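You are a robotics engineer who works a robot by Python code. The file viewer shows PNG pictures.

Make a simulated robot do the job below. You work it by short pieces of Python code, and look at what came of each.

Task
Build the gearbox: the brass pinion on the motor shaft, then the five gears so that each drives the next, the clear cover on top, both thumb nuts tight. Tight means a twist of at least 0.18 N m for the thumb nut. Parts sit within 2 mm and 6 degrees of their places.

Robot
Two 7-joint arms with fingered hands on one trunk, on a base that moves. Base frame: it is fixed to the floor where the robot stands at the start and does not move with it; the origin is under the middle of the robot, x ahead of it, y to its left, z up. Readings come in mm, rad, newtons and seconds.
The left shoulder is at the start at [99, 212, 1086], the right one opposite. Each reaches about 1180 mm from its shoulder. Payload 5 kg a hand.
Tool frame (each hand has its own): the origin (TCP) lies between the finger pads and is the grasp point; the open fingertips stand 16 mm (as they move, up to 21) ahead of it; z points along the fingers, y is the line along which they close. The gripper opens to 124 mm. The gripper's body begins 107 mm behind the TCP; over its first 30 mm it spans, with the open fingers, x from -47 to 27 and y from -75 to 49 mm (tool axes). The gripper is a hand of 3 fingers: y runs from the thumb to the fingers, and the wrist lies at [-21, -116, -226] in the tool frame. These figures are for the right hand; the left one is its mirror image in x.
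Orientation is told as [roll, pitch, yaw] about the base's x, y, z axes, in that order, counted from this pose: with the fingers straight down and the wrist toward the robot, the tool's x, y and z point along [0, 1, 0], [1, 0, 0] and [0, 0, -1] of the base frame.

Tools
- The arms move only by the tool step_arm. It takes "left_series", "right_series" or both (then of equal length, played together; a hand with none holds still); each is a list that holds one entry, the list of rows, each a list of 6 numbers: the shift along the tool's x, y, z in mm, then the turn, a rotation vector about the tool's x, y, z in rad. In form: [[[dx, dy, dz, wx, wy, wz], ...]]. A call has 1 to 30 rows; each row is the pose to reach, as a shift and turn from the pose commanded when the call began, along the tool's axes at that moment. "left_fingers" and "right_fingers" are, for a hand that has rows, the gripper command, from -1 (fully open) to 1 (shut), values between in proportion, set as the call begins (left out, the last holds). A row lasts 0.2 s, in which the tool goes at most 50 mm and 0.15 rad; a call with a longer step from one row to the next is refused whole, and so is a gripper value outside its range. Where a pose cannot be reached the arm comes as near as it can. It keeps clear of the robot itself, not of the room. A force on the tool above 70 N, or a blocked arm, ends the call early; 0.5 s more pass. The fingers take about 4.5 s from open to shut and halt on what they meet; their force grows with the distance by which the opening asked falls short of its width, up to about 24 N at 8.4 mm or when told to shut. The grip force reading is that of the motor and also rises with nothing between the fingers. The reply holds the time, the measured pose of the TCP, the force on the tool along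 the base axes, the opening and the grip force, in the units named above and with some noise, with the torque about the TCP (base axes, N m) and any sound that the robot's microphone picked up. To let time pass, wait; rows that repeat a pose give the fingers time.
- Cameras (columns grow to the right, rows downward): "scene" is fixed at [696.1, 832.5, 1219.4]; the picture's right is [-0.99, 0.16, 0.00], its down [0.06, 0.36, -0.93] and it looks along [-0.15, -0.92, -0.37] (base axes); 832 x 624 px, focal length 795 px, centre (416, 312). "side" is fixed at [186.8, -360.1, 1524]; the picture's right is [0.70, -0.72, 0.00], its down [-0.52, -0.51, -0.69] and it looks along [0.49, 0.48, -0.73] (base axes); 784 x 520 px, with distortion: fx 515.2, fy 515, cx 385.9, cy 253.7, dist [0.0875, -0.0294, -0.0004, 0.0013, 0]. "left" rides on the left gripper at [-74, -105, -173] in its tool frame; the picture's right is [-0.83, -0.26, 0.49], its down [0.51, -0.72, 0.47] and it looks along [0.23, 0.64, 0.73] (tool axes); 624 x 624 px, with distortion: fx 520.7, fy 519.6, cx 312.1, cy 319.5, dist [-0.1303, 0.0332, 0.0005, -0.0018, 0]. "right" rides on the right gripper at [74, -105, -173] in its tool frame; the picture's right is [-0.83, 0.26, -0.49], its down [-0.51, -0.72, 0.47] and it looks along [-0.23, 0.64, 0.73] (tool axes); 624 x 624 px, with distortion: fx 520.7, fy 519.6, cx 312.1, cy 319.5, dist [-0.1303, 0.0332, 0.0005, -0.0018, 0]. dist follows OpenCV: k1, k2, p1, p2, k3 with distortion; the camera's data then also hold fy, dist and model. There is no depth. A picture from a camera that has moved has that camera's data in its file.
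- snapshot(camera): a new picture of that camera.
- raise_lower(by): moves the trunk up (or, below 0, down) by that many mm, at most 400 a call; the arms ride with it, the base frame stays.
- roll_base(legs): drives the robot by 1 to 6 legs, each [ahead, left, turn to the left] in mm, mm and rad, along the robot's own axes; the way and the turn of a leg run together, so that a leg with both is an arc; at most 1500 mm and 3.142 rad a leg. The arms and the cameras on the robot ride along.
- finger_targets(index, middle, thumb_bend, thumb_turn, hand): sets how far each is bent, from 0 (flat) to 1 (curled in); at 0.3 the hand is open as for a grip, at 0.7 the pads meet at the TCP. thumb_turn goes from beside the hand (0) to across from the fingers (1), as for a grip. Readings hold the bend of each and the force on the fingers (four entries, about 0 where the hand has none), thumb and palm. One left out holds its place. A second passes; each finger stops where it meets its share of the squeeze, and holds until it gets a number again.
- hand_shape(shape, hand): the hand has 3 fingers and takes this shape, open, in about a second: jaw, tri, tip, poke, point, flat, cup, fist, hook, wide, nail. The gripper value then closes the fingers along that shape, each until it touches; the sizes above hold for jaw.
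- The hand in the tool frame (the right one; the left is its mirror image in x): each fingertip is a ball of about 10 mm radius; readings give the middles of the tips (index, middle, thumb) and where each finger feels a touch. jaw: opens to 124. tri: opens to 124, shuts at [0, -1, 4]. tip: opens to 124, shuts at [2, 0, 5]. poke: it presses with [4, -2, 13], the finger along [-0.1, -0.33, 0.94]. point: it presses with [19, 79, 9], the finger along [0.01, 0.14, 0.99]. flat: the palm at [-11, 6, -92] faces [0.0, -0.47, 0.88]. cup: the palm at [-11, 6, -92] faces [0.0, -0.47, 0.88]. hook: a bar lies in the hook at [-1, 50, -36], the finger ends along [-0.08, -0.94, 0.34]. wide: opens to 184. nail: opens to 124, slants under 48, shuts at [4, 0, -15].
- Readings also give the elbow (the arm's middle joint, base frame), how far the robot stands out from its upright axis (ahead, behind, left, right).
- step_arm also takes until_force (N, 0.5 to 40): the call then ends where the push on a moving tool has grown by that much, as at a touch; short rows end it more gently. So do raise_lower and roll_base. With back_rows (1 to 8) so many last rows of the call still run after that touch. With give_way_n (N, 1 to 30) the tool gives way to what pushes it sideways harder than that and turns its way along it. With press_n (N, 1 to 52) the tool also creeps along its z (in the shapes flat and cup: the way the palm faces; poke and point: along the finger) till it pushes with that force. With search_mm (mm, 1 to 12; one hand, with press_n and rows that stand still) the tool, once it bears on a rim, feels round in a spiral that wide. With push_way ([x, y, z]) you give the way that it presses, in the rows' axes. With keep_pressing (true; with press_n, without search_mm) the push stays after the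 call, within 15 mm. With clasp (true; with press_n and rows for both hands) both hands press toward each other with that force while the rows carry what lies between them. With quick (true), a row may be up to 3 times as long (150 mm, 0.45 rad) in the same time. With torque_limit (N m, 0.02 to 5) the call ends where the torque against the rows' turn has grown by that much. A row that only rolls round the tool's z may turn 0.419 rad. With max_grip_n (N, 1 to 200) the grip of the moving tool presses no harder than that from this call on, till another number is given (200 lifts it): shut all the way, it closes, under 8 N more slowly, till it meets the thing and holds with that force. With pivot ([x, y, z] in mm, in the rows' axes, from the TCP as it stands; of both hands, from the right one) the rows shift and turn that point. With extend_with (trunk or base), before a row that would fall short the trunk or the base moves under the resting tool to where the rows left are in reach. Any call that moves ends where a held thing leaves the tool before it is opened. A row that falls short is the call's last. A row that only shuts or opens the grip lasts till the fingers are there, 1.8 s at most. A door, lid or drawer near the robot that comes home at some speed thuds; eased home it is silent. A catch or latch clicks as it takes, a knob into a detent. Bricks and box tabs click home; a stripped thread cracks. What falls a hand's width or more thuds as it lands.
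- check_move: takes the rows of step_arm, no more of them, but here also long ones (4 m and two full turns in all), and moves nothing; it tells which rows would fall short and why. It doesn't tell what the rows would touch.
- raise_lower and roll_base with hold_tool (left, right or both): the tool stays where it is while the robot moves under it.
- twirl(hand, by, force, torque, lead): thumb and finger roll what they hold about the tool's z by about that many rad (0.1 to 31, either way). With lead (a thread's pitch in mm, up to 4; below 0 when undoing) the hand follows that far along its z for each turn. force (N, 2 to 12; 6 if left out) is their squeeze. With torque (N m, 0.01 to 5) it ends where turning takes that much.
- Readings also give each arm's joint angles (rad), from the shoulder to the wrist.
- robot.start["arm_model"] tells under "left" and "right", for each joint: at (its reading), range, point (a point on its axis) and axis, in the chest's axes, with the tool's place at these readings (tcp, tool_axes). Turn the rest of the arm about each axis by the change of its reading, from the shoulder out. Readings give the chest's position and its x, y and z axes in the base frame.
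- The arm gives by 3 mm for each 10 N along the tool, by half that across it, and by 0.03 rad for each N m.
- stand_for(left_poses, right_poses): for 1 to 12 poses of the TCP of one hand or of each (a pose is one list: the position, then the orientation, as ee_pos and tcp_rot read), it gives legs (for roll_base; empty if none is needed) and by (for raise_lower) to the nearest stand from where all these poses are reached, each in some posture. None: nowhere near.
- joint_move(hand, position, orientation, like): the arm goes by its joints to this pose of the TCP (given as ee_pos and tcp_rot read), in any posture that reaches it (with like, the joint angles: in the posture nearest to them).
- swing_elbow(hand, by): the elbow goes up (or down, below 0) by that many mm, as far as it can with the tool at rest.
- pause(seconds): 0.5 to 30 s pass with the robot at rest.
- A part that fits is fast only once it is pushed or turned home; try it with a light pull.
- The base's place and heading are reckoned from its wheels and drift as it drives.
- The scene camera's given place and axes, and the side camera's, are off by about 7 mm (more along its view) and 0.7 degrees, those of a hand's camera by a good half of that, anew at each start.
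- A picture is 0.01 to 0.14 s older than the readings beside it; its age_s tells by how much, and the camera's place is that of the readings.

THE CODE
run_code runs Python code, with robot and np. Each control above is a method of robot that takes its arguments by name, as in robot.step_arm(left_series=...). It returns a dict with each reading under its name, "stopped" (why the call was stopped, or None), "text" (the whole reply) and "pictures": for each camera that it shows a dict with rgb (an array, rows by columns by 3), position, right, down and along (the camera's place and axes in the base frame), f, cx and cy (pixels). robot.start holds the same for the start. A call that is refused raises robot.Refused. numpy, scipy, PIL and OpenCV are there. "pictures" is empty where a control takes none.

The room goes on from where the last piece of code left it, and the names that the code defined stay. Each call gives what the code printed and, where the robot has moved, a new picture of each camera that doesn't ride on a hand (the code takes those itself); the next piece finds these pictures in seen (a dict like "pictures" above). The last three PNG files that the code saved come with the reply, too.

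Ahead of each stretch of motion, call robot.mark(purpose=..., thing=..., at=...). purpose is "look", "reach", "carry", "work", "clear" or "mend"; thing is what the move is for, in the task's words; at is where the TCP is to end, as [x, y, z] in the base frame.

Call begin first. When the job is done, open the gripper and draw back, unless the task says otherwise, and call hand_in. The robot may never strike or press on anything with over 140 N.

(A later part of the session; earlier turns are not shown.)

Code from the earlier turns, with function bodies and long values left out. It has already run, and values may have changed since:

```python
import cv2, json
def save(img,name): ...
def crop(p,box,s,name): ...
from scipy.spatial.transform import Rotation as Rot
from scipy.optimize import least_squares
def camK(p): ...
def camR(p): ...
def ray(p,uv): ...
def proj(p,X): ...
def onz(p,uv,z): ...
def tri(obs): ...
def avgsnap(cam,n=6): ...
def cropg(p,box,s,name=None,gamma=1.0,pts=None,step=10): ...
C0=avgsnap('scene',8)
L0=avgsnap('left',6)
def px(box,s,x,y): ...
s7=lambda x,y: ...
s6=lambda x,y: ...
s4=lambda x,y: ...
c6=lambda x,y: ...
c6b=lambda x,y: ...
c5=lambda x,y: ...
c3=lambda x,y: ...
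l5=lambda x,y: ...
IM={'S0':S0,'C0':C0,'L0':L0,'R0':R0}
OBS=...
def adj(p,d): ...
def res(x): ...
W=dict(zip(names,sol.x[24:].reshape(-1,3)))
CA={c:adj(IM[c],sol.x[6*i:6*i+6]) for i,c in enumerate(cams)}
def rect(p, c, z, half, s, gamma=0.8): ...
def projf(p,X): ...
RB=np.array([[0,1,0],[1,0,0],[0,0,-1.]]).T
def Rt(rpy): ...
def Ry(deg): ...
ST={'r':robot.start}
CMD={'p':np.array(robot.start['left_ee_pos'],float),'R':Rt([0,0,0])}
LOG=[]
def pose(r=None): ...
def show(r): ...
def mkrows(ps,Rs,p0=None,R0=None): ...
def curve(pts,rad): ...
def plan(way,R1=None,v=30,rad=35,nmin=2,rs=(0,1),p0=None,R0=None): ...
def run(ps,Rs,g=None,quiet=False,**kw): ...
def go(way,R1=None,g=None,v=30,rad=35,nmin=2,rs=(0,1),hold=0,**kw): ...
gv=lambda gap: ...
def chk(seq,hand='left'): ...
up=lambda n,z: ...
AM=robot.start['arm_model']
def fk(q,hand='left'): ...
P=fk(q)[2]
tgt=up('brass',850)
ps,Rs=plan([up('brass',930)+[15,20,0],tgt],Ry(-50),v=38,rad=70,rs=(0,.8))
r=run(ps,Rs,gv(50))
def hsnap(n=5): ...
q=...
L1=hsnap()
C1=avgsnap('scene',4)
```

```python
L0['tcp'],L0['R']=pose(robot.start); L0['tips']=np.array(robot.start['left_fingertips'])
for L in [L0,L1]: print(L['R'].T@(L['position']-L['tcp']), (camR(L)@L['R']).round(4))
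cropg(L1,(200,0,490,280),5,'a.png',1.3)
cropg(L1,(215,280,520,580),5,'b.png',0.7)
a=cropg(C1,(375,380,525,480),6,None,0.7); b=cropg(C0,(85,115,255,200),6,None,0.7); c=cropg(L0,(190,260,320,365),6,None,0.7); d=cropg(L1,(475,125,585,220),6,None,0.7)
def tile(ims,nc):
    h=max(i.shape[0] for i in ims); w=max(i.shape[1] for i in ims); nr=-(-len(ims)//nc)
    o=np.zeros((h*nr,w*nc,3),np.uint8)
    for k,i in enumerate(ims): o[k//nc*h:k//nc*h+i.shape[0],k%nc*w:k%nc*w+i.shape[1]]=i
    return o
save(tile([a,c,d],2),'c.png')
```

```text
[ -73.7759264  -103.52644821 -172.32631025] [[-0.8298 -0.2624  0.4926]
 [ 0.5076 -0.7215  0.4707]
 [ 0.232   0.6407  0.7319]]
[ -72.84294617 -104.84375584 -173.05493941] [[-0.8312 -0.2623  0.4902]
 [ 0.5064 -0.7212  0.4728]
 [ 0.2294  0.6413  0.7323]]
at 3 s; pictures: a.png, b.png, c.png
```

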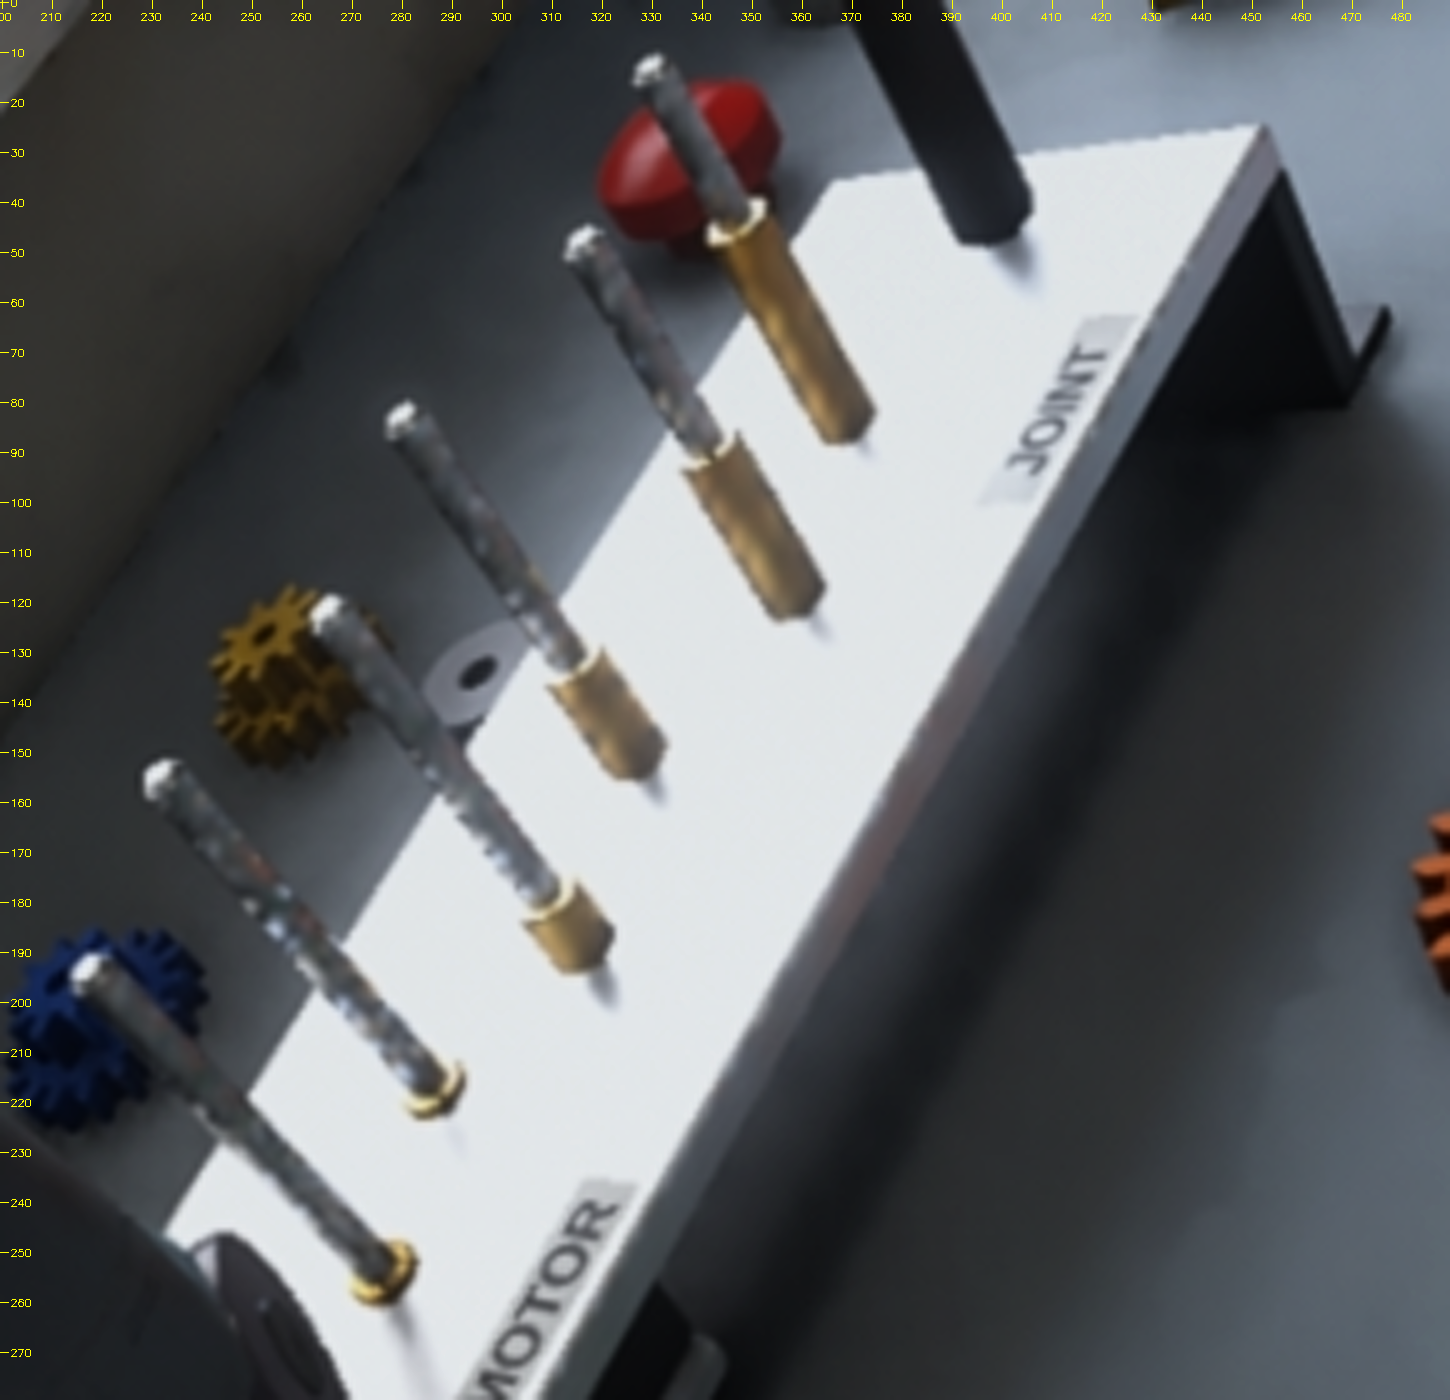

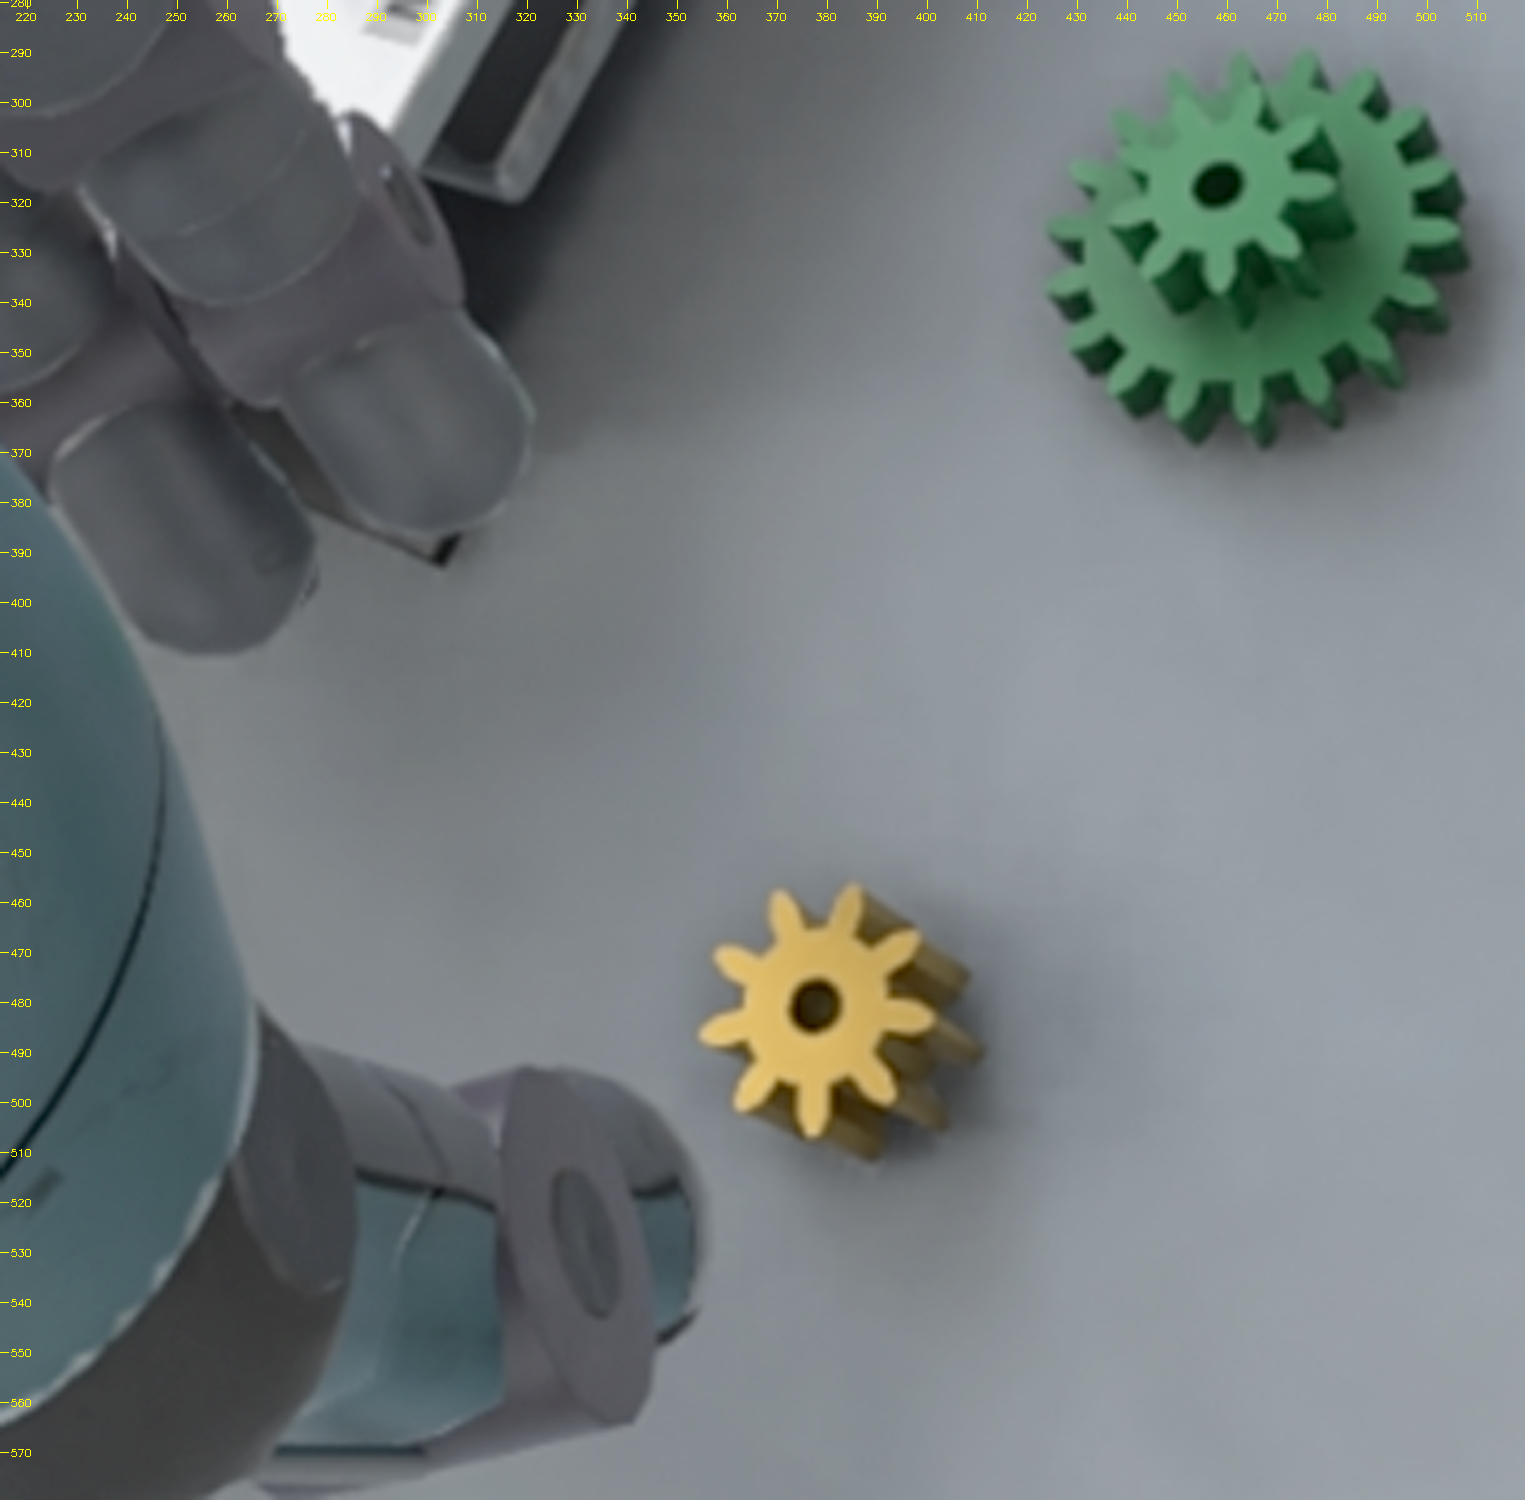

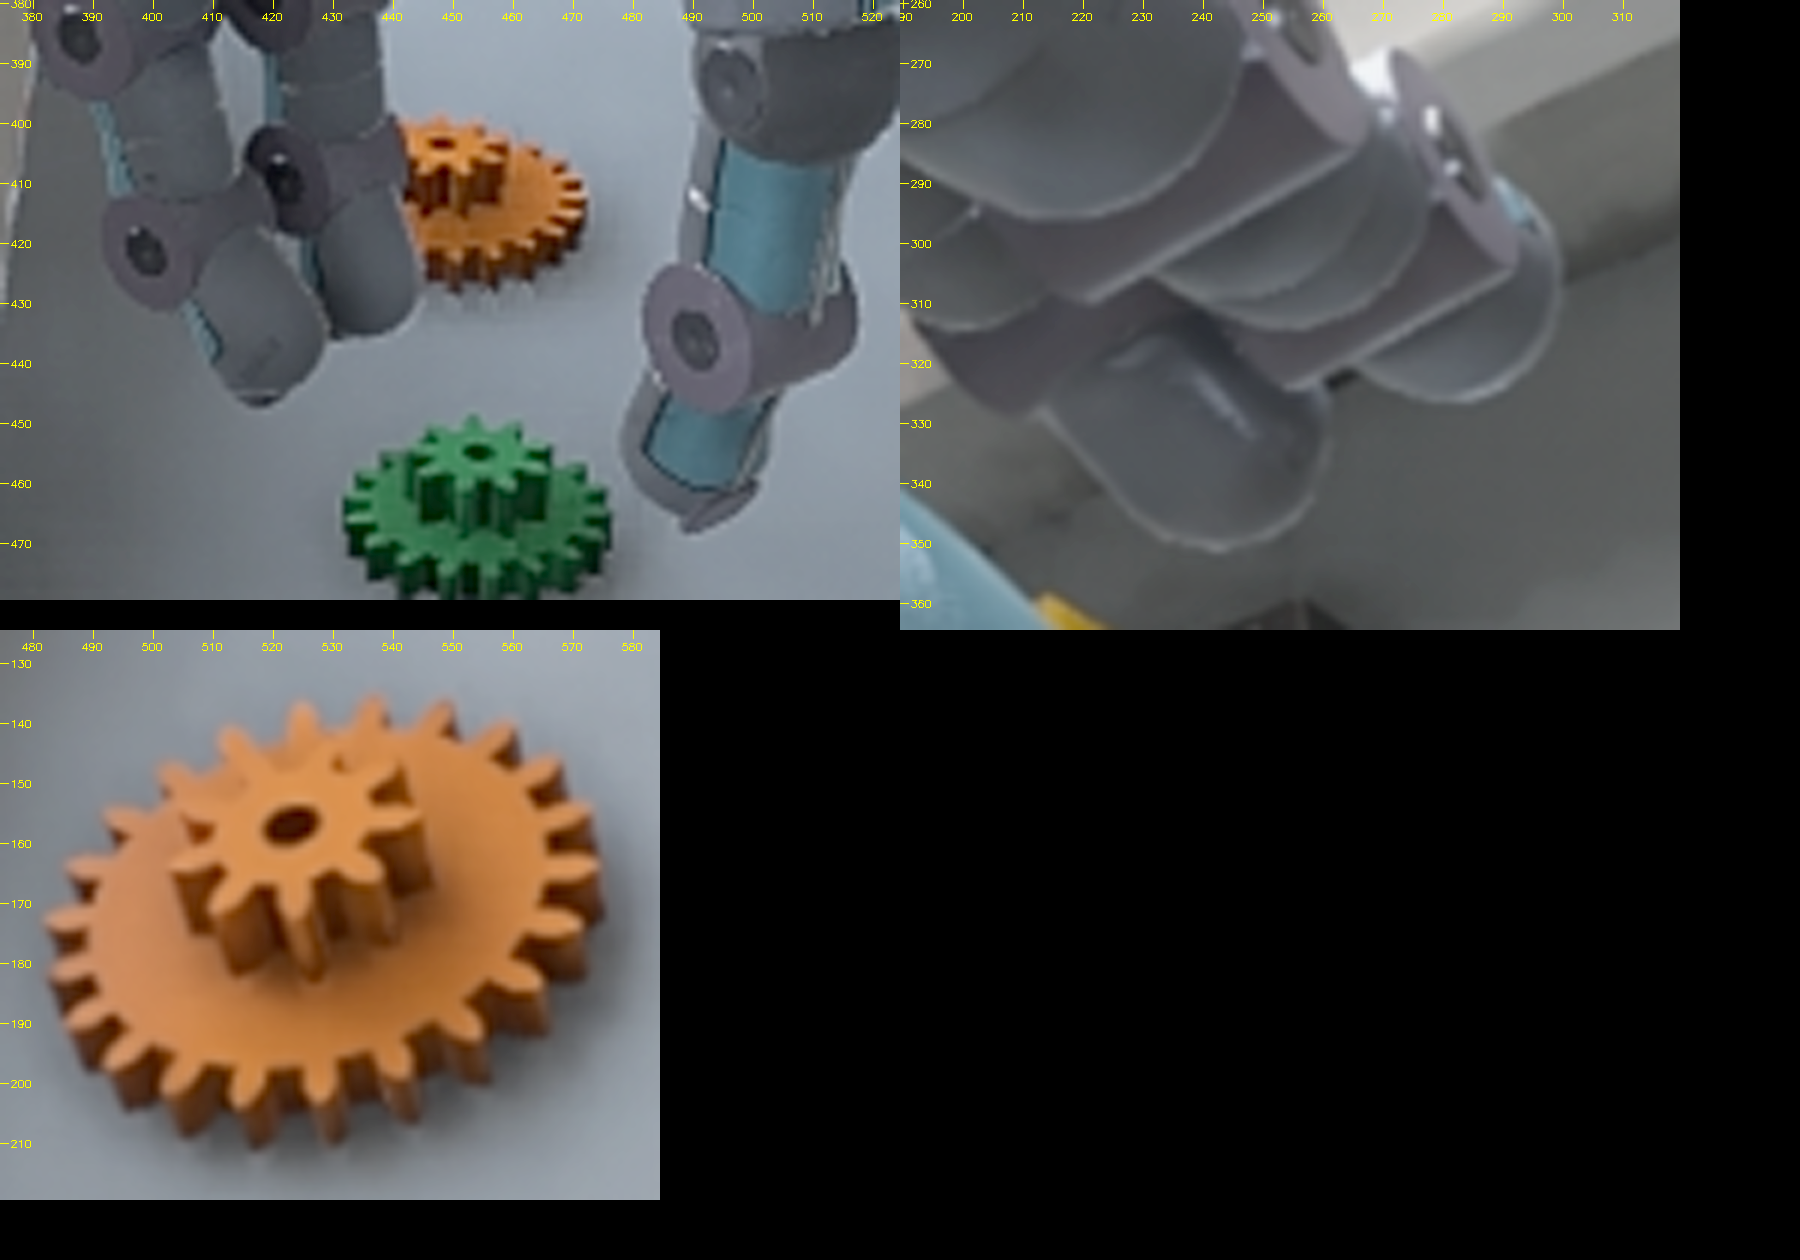

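```python
a5=lambda x,y:px((200,0),5,x,y); b5=lambda x,y:px((215,280),5,x,y)
IM['L1']=L1
for n,uv in {'s0':a5(90,969),'s1':a5(161,776),'s2':a5(328,611),'s3':a5(401,418),'s4':a5(582,241),'s5':a5(650,68),'cB1':a5(1263,124),'cB2':a5(835,181),'yellow':a5(266,634),'nut2':a5(477,673),'brass':b5(815,1005),'green':b5(1217,185),'orange':px((475,125),6,291,825-630)}.items(): OBS[n]['L1']=uv
# spacer tops on the shaft axes
for i,(l,s) in enumerate([((382,1268),(283,395)),((434,1086),(379,444)),((553,905),(411,503)),((576,671),(530,549)),((711,452),(575,621)),((736,221),(714,679))]):
    OBS['b%d'%i]={'L1':a5(*l)}
FT=[('L1',L1,0,b5(421,419)),('L1',L1,1,b5(209,549)),('L1',L1,2,b5(566,1214)),('L0',L0,0,px((190,260),6,540,280)),('L0',L0,1,px((190,260),6,312,432)),
('C0',L1,1,px((375,380),6,265,340)),('C0',L1,0,px((375,380),6,360,275)),('C0',L1,2,px((375,380),6,690,444)),('C0',L0,1,px((320,0),4,183,777)),('C0',L0,2,px((320,0),4,1116,711))]
MP=np.array([-73.6,-104.6,-173.0]); u,_,vt=np.linalg.svd(np.array([[-0.8305,-0.2618,0.4917],[0.5068,-0.7213,0.4722],[0.231,0.6413,0.7317]])); MR=u@vt
def toolof(L):
    u,_,vt=np.linalg.svd(camR(L).T@MR); R=u@vt
    return L['position']-R@MP,R
HC=np.zeros(6)
def hcal(L,h=None):
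    h=HC if h is None else h
    t,R=toolof(L); q=adj(L,np.r_[R@h[:3],R@h[3:]]); q['t']=t; q['Rt']=R; return q
GROUPS=[['pA','pB'],['s%d'%i for i in range(6)],['cA1','cA2','cB1','cB2'],['green','orange','red','blue','yellow'],['nut1','nut2'],['k1','k2','k3','k4','hB','h5','h4','h2','h1','h0','hA']]
def bundle():
    global HC,W,CA
    names=list(OBS); cams=list(IM); nc=len(cams)
    def cs_(x): return {c:adj(hcal(IM[c],x[:6]) if c[0]=='L' else IM[c],x[6+6*i:12+6*i]) for i,c in enumerate(cams)}
    def res(x,v=False):
        r=list(x[:3]/3)+list(x[3:6]/0.006); cs=cs_(x)
        for i,c in enumerate(cams):
            a,b={'S':(4.5,.008),'C':(4.5,.008),'R':(3,.006),'L':(.25,.001)}[c[0]]
            r+=list(x[6+6*i:9+6*i]/a)+list(x[9+6*i:12+6*i]/b)
        D=dict(zip(names,x[6+6*nc:].reshape(-1,3)))
        for c in cams:
            ns=[n for n in names if c in OBS[n]]
            if not ns: continue
            e=projf(cs[c],np.array([D[n] for n in ns]))-np.array([OBS[n][c] for n in ns]); r+=list(e.ravel()/0.4)
            if v: print(c,'rms',np.sqrt((e**2).mean()).round(2),[(n,k.round(1)) for n,k in zip(ns,e) if np.linalg.norm(k)>1])
        for c,L,k,uv in FT:
            t,R=toolof(L); e=projf(cs[c],t+R@L['tips'][k])[0]-uv; r+=list(e/1.2)
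            if v and np.linalg.norm(e)>1.5: print('tip',c,k,e.round(1))
        for g in GROUPS:
            z=np.array([D[n][2] for n in g]); r+=list((z-z.mean())/0.05)
        for i in range(6): r+=list((D['b%d'%i]-D['s%d'%i])[:2]/0.05)
        return np.array(r)
    X0=[W[n] if n in W else (W['s'+n[1]]-[0,0,40] if n[0]=='b' and len(n)==2 else tri([(IM[c],uv) for c,uv in OBS[n].items()])[0]) for n in names]
    sol=least_squares(res,np.r_[HC,np.zeros(6*nc),np.ravel(X0)],x_scale='jac',loss='soft_l1',f_scale=2,max_nfev=25); res(sol.x,True)
    sd=np.sqrt(np.diag(np.linalg.inv(sol.jac.T@sol.jac)))
    HC=sol.x[:6].copy(); W.update(dict(zip(names,sol.x[6+6*nc:].reshape(-1,3)))); CA=cs_(sol.x)
    print('HC',HC.round(4),sd[:6].round(4)); print(dict(zip(cams,[list(k) for k in sol.x[6:6+6*nc].reshape(-1,6).round(3).tolist()]))); print('sd s0',sd[6+6*nc:].reshape(-1,3)[2].round(2))
bundle()
for n in W: print(n,W[n].round(1))
ch=['pA']+['s%d'%i for i in range(6)]+['pB']
print([round(float(np.linalg.norm((W[a]-W[b])[:2])),1) for a,b in zip(ch,ch[1:])])
```

```text
S0 rms 0.31 [('s0', array([ 0.5, -1.3]))]
C0 rms 0.22 []
L0 rms 0.18 []
R0 rms 0.02 []
L1 rms 0.42 [('yellow', array([-1.1, -0.1])), ('b1', array([-1. ,  0.7]))]
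tip L1 0 [0.8 3.5]
tip L1 1 [2.5 3.2]
tip L1 2 [2.6 0.5]
tip L0 0 [ 6.3 -1.6]
tip L0 1 [ 3.  -0.7]
tip C0 1 [-1.   3.5]
tip C0 0 [-1.5  4.5]
tip C0 2 [-0.2  4. ]
tip C0 1 [-2.3  3.6]
tip C0 2 [-2.5  1.1]
HC [-1.2797e+00  1.5767e+00 -1.9960e-01 -1.7000e-03  5.0000e-04  3.6000e-03] [0.8271 0.8186 0.7771 0.0019 0.0018 0.003 ]
{'S0': [-2.045, -0.436, -8.205, -0.001, 0.003, 0.0], 'C0': [-1.459, -1.546, 4.052, -0.006, 0.005, -0.002], 'L0': [0.296, -0.17, -0.2, 0.0, -0.001, -0.0], 'R0': [-0.016, 0.57, -0.37, 0.001, 0.0, 0.0], 'L1': [-0.467, -1.715, -0.013, -0.002, -0.001, -0.005]}
sd s0 [0.81 0.7  0.75]
pA [666.  124.8 877. ]
pB [ 621.6 -116.4  877. ]
s0 [653.7  86.  866.7]
s1 [659.2  56.  866.8]
s2 [643.2  31.2 866.8]
s3 [647.9  -4.4 866.8]
s4 [630.8 -33.4 866.8]
s5 [634.6 -71.7 866.8]
cA1 [627.  147.4 803.5]
cA2 [709.  133.8 803.5]
cB1 [ 578.3 -124.6  803.5]
cB2 [ 658.8 -139.2  803.5]
brass [553.4 205.5 770.4]
green [533.  107.5 773.2]
orange [516.   -9.6 773.1]
red [ 487.9 -176.7  773.2]
blue [ 7.962e+02 -6.000e-01  7.732e+02]
yellow [787.6 -87.8 773.1]
nut1 [817.   94.6 769.6]
nut2 [727.9 -69.  769.6]
k1 [625.7 284.7 774.6]
k2 [613.9 234.5 774.6]
k3 [874.2 172.4 774.6]
k4 [886.  222.8 774.6]
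hB [631.3 257.1 774.6]
h5 [675.1 242.4 774.6]
h4 [713.9 243.8 774.7]
h2 [777.9 228.1 774.6]
h1 [800.9 211.8 774.7]
h0 [832.1 215.4 774.6]
hA [868.7 200.5 774.6]
ring [ 727.5 -310.4  763.6]
h3 [741.7 226.2 774.6]
b0 [653.7  86.  804.2]
b1 [659.2  56.  803.9]
b2 [643.2  31.2 811.6]
b3 [647.9  -4.4 820.9]
b4 [630.8 -33.4 830.8]
b5 [634.6 -71.7 841.1]
[40.7, 30.5, 29.5, 35.9, 33.6, 38.6, 46.5]
at 3 s; pictures: none, as the robot has not moved
```

```python
_ls=least_squares
def least_squares(f,x0,**k):
    if k.get('loss','linear')!='linear':
        x0=_ls(f,x0,x_scale='jac').x
    k.pop('max_nfev',None); return _ls(f,x0,max_nfev=60,**k)
bundle()
for n in W: print(n,W[n].round(1))
print([round(float(np.linalg.norm((W[a]-W[b])[:2])),1) for a,b in zip(ch,ch[1:])])
```

```text
S0 rms 0.29 [('s0', array([ 0.5, -1.1]))]
C0 rms 0.19 []
L0 rms 0.14 []
R0 rms 0.01 []
L1 rms 0.14 []
tip L0 0 [ 2.2 -0.6]
tip C0 2 [-1.6 -2.4]
HC [-3.6073  2.6747  3.0209 -0.0046  0.0067  0.0055] [0.661  0.5789 0.6382 0.0016 0.0016 0.0028]
{'S0': [-2.707, 0.707, -4.043, -0.005, 0.005, -0.002], 'C0': [-0.014, 1.838, 3.014, -0.006, 0.004, -0.001], 'L0': [-0.029, -0.011, 0.012, 0.0, -0.0, 0.0], 'R0': [1.196, 0.135, 0.168, 0.0, -0.002, 0.0], 'L1': [0.022, -0.042, -0.031, 0.0, -0.0, -0.0]}
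sd s0 [0.72 0.56 0.55]
pA [667.9 124.9 873.7]
pB [ 623.4 -117.   873.7]
s0 [655.5  85.9 863.5]
s1 [660.7  55.3 863.5]
s2 [645.1  31.2 863.5]
s3 [649.8  -4.5 863.5]
s4 [632.5 -33.5 863.5]
s5 [636.3 -71.9 863.5]
cA1 [628.6 147.6 799.8]
cA2 [711.1 133.8 799.9]
cB1 [ 580.1 -124.7  799.8]
cB2 [ 661.  -139.7  799.8]
brass [554.8 205.9 767. ]
green [534.5 107.6 769.3]
orange [517.5  -9.5 769.2]
red [ 488.8 -177.7  769.2]
blue [798.8  -1.5 769.2]
yellow [790.4 -88.7 769.2]
nut1 [819.5  94.5 765.7]
nut2 [730.6 -69.7 765.7]
k1 [627.5 285.4 770.8]
k2 [615.6 235.1 770.8]
k3 [877.1 172.5 770.8]
k4 [889.  222.9 770.8]
hB [633.1 257.7 770.8]
h5 [677.2 242.9 770.8]
h4 [716.  244.3 770.8]
h2 [780.3 228.4 770.8]
h1 [803.3 212.  770.8]
h0 [834.8 215.7 770.8]
hA [871.6 200.6 770.8]
ring [ 729.8 -313.2  759.3]
h3 [741.7 226.2 774.6]
b0 [655.5  85.9 801. ]
b1 [660.7  55.3 800.6]
b2 [645.1  31.2 808.4]
b3 [649.9  -4.4 817.6]
b4 [632.5 -33.5 827.4]
b5 [636.3 -71.9 837.7]
[40.9, 31.0, 28.8, 35.9, 33.8, 38.6, 47.0]
at 3 s; pictures: none, as the robot has not moved
```

```python
c=CA['L1']
def zedge(c,top,bot,z):
    P=onz(c,top,z); o,v=ray(c,bot); t=((P-o)[:2]@v[:2])/(v[:2]@v[:2]); return P,(o+t*v)[2]
for n,z,a,b in [('brass',767,b5(934,1017),b5(985,1051)),('brass',767,b5(812,1137),b5(876,1162)),('green',769.2,b5(1220,292),b5(1245,329)),('green',769.2,b5(1336,186),b5(1356,229)),('orange',769.2,px((475,125),6,299,287),px((475,125),6,316,352))]:
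    P,zz=zedge(c,a,b,z); print(n,np.linalg.norm((P-W[n])[:2]).round(2),zz.round(1))
for n,z,a,b in [('green',758,b5(1247,424),b5(1266,447)),('green',758,b5(1459,230),b5(1470,259)),('orange',758,px((475,125),6,322,474),px((475,125),6,333,516))]:
    P,zz=zedge(c,a,b,z); print(n,np.linalg.norm((P-W[n])[:2]).round(2),zz.round(1))
def profile(N,m=2.5,bl=0.55,add=1.0,k=5):
    rp=N*m/2; rb=rp*np.cos(np.radians(20)); ra=rp+add*m; rf=rp-1.25*m
    inv=lambda a:np.tan(a)-a
    rs=np.linspace(rf,ra,k+1); h=(np.pi*m/2-bl)/2/rp+inv(np.radians(20))-inv(np.arccos(np.minimum(1,rb/rs))); h=np.maximum(h,0.3/rs)
    pts=[]
    for i in range(N):
        a=2*np.pi*i/N
        pts+=[(r,a-x) for r,x in zip(rs,h)]+[(r,a+x) for r,x in zip(rs[::-1],h[::-1])]+[(rf,a+np.pi/N)]
    pts=np.array(pts); return np.c_[pts[:,0]*np.cos(pts[:,1]),pts[:,0]*np.sin(pts[:,1])]
def drawrect(c,n,z,half,s,N,tip):
    im=rect(c,W[n],z,half,s).copy(); d=onz(c,tip,z)-W[n]; a=np.arctan2(d[1],d[0]); print(n,np.degrees(a)%(360/N))
    P=profile(N)@Rot.from_euler('z',a).as_matrix()[:2,:2].T
    q=np.c_[(half-P[:,1])*s-.5,(half-P[:,0])*s-.5]; cv2.polylines(im,[(q*16).astype(np.int32)],True,(255,0,255),1,cv2.LINE_AA,4); cv2.circle(im,(int(half*s),int(half*s)),int(3*s),(255,0,255),1); return im
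save(tile([drawrect(c,'brass',767,18,20,9,b5(934,1017)),drawrect(c,'green',758,30,12,18,b5(1459,230))],2),'a.png')
```

```text
brass 13.56 751.6
brass 13.71 750.3
green 13.56 759.6
green 13.59 759.2
orange 13.55 759.1
green 24.5 751.1
green 24.63 751.1
orange 29.57 751.1
brass 28.53002047609675
green 5.286100190166309
at 3 s; pictures: a.png
```

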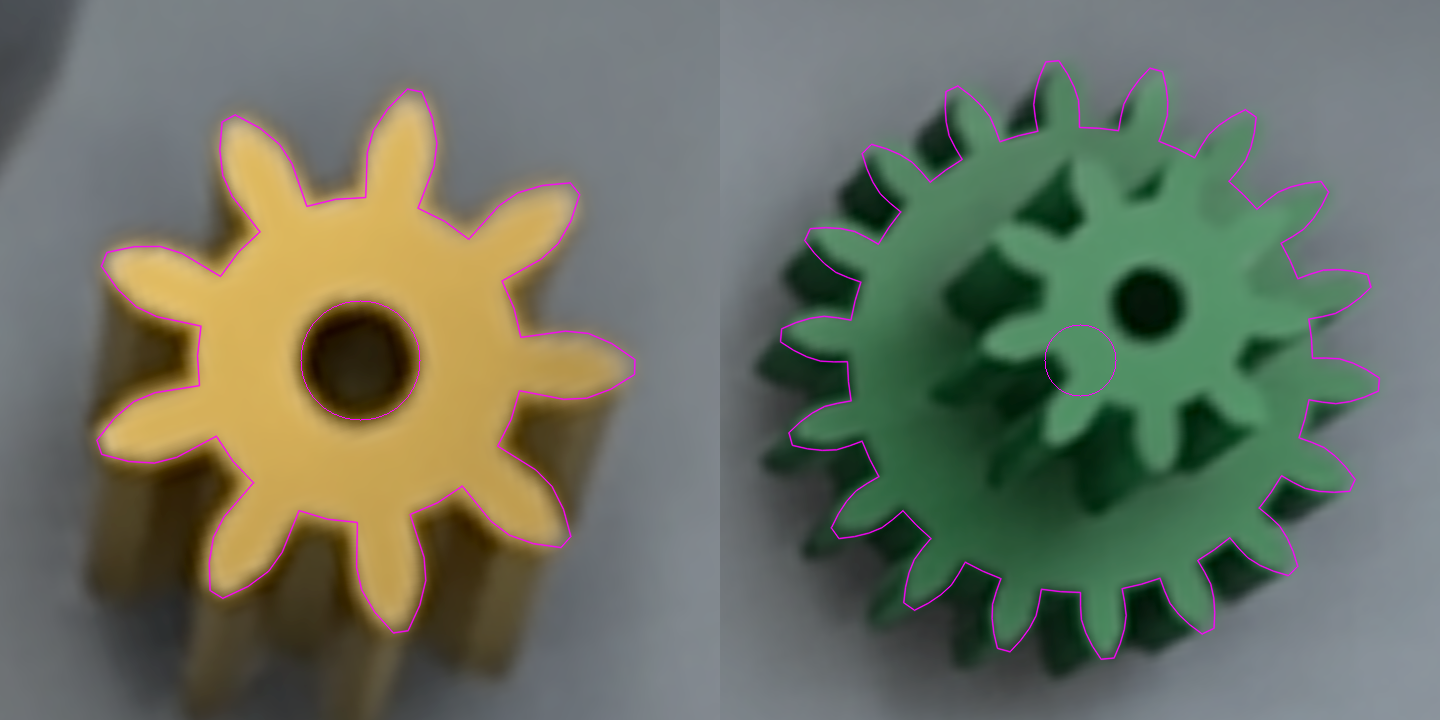

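```python
def bias(L=None):
    L=L or robot.snapshot(camera='left')['pictures']['left']
    t,R=toolof(L); return t-CMD['p'],Rot.from_matrix(R@CMD['R'].T).as_rotvec()
b,w=bias(); print(b,np.degrees(w))
GO=np.array([3.6,1.0,0])
tgt=up('brass',768.0)-Ry(-50)@GO
robot.mark(purpose='reach',thing='brass pinion',at=[float(x) for x in tgt])
r=go([tgt-b+[0,0,25],tgt-b],v=20,g=gv(44))
print(bias())
L2=hsnap(3); 
if abs(r['left_wrist_force'][2])<3:
    r=run([CMD['p']]*2,[CMD['R']]*2,g=1,max_grip_n=12); print(r['text'][:900])
L3=hsnap(4); C3=avgsnap('scene',4)
save(tile([cropg(L2,(230,320,420,560),4,None,0.8),cropg(L3,(230,320,420,560),4,None,0.8)],2),'a.png')
cropg(C3,(390,460,520,560),8,'b.png',0.7);
```

```text
[ 0.0885645   1.19438692 -0.39236792] [0.16161434 0.18622493 0.18158578]
t 5.0 stop None pos [551.1, 203.4, 767.9] rot [  0.06   0.23 -49.79] F [-0.1, 0.1, -1.3] T [0.01, -0.01, -0.04] gap 43.7 grip 0.1 ff [0.1, 0.0, 0.0, 0.1, 0.0, 0.1] tips [[-8.3, 32.5, 4.9], [15.0, 31.9, 4.4], [-0.7, -33.5, 4.7]]
(array([0.94071305, 0.52427448, 0.02238842]), array([0.00211584, 0.00256516, 0.00376779]))
t 6.9 stop None pos [550.9, 203.2, 768.3] rot [  0.06   0.23 -49.79] F [0.8, 0.0, -0.4] T [0.01, 0.01, 0.0] gap 14.7 grip 9.6 ff [3.4, 4.4, 0.1, 0.0, 6.9, 0.0] tips [[-9.0, 11.0, 4.3], [16.1, 18.1, 4.7], [-1.3, -19.3, 2.6]]
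time_s: 6.9
left_ee_pos: [550.9, 203.2, 768.3]
left_tcp_rot: [0.001, 0.004, -0.869]
left_wrist_force: [0.8, 0.0, -0.4]
left_mean force: [-0.22, 0.17, 0.28]
left_torque: [0.01, 0.01, 0.0]
left_finger_gap: 14.7
left_gripper_force: 9.6
left_shape: jaw
left_bend: [0.7, 0.64, 0.64, 1.0]
left_finger forces: [3.4, 4.4, 0.1, 0.0, 6.9, 0.0]
left_fingertips: [[-9.0, 11.0, 4.3], [16.1, 18.1, 4.7], [-1.3, -19.3, 2.6]]
left_touch: [[-3.8, 7.2, 3.8], [12.7, 11.7, 4.8], [2.2, -11.9, 3.7]]
left_joint angles: [1.044, 1.129, -0.504, 2.367, 1.19, -1.178, 0.087]
left_elbow: [215.6, 637.6, 899.9]
right_ee_pos: [833.1, -164.8, 1023.8]
right_tcp_rot: [0.0, 0.001, 0.001]
right_wrist_force: [0.3, -0.3, 0.2]
right_mean force: [0.05, -0.02, 0.0]
right_torque: [0.0, 0.02, -0.04]
right_finger_gap: 123.8
right_gripper_force: 0.1
right_shape: jaw
right_bend: [0.3, 0.3, 0.3, 0.97]
right_finger forces: [0.0, 0.1, 0.0, 0
at 7 s; pictures: scene, side, a.png, b.png
```

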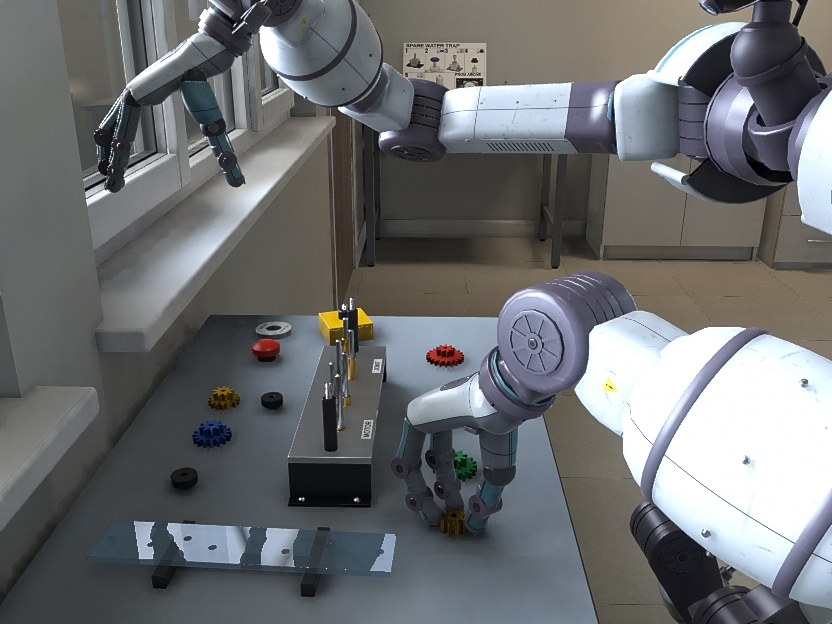

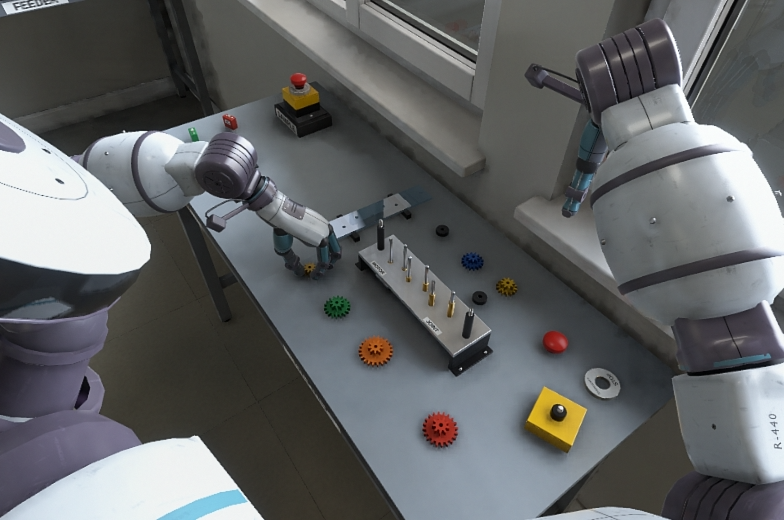

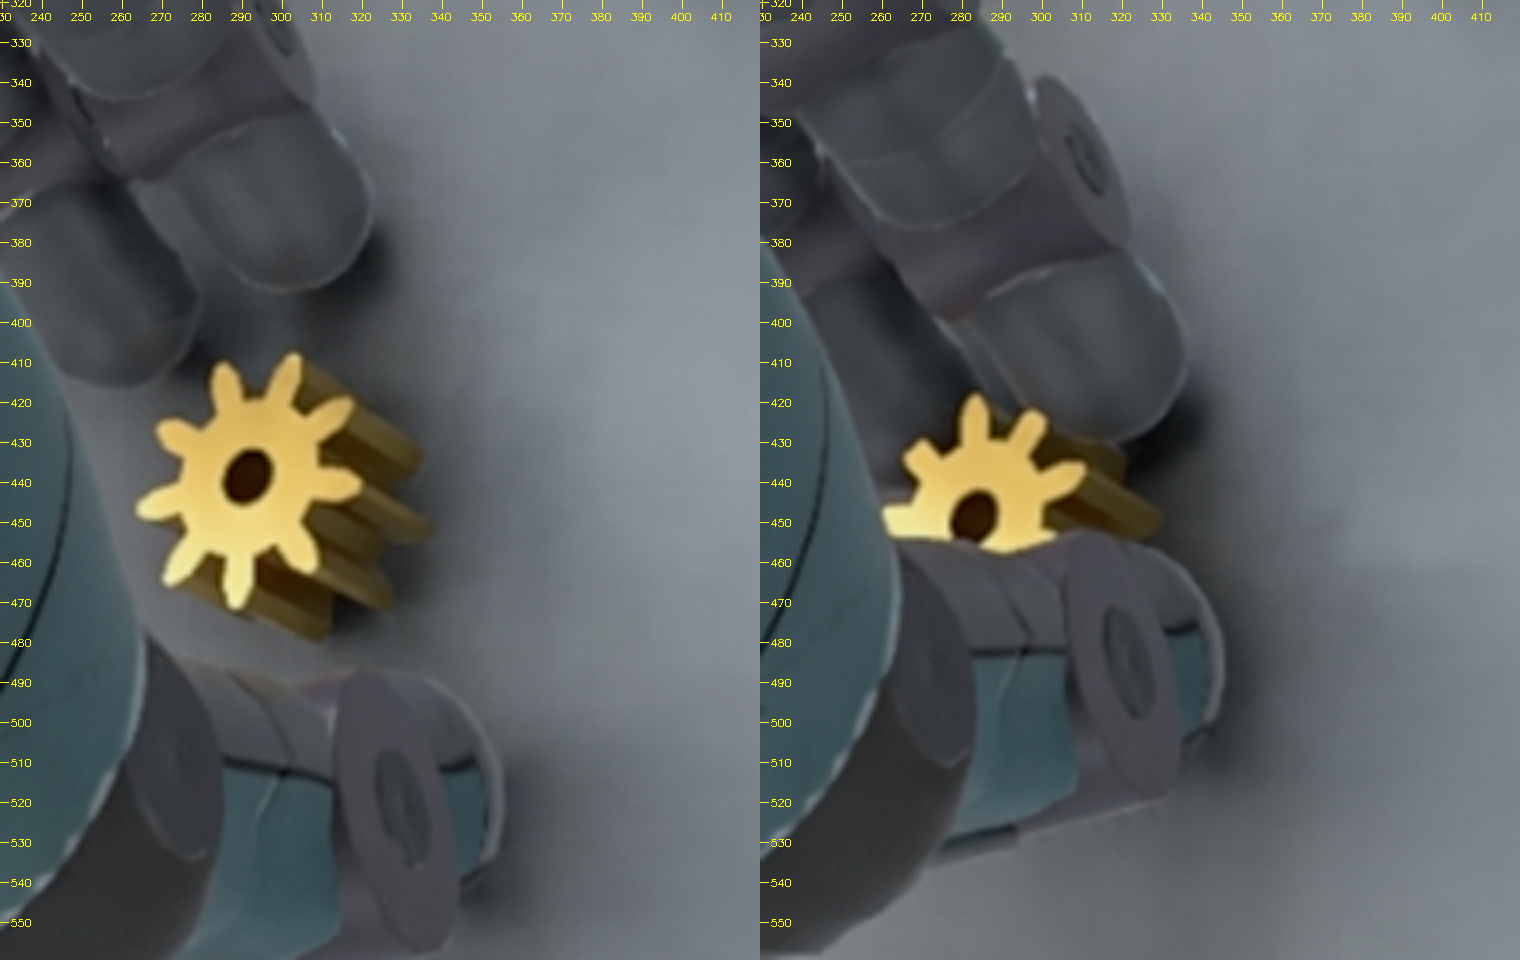

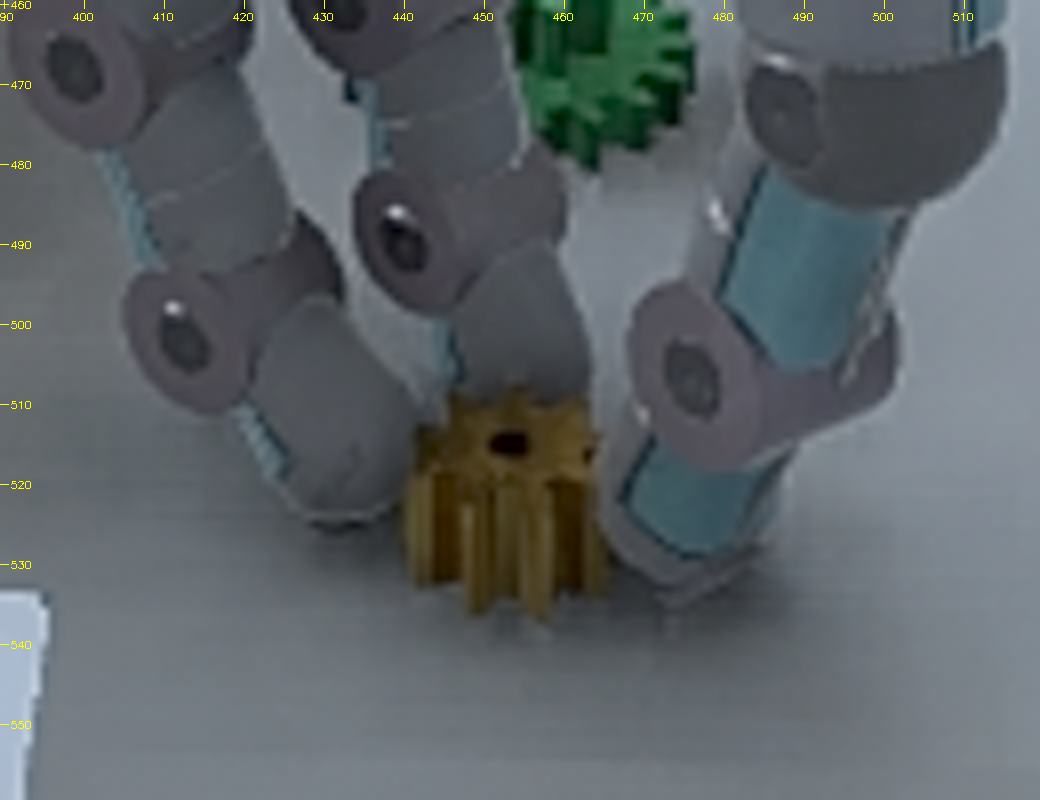

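```python
from scipy.ndimage import map_coordinates, gaussian_filter
from matplotlib.path import Path as MPath
```

```text
Traceback (most recent call last):
  File "code14", line 3, in <module>
    from matplotlib.path import Path as MPath
ModuleNotFoundError: No module named 'matplotlib'
at 7 s; pictures: none, as the robot has not moved
```

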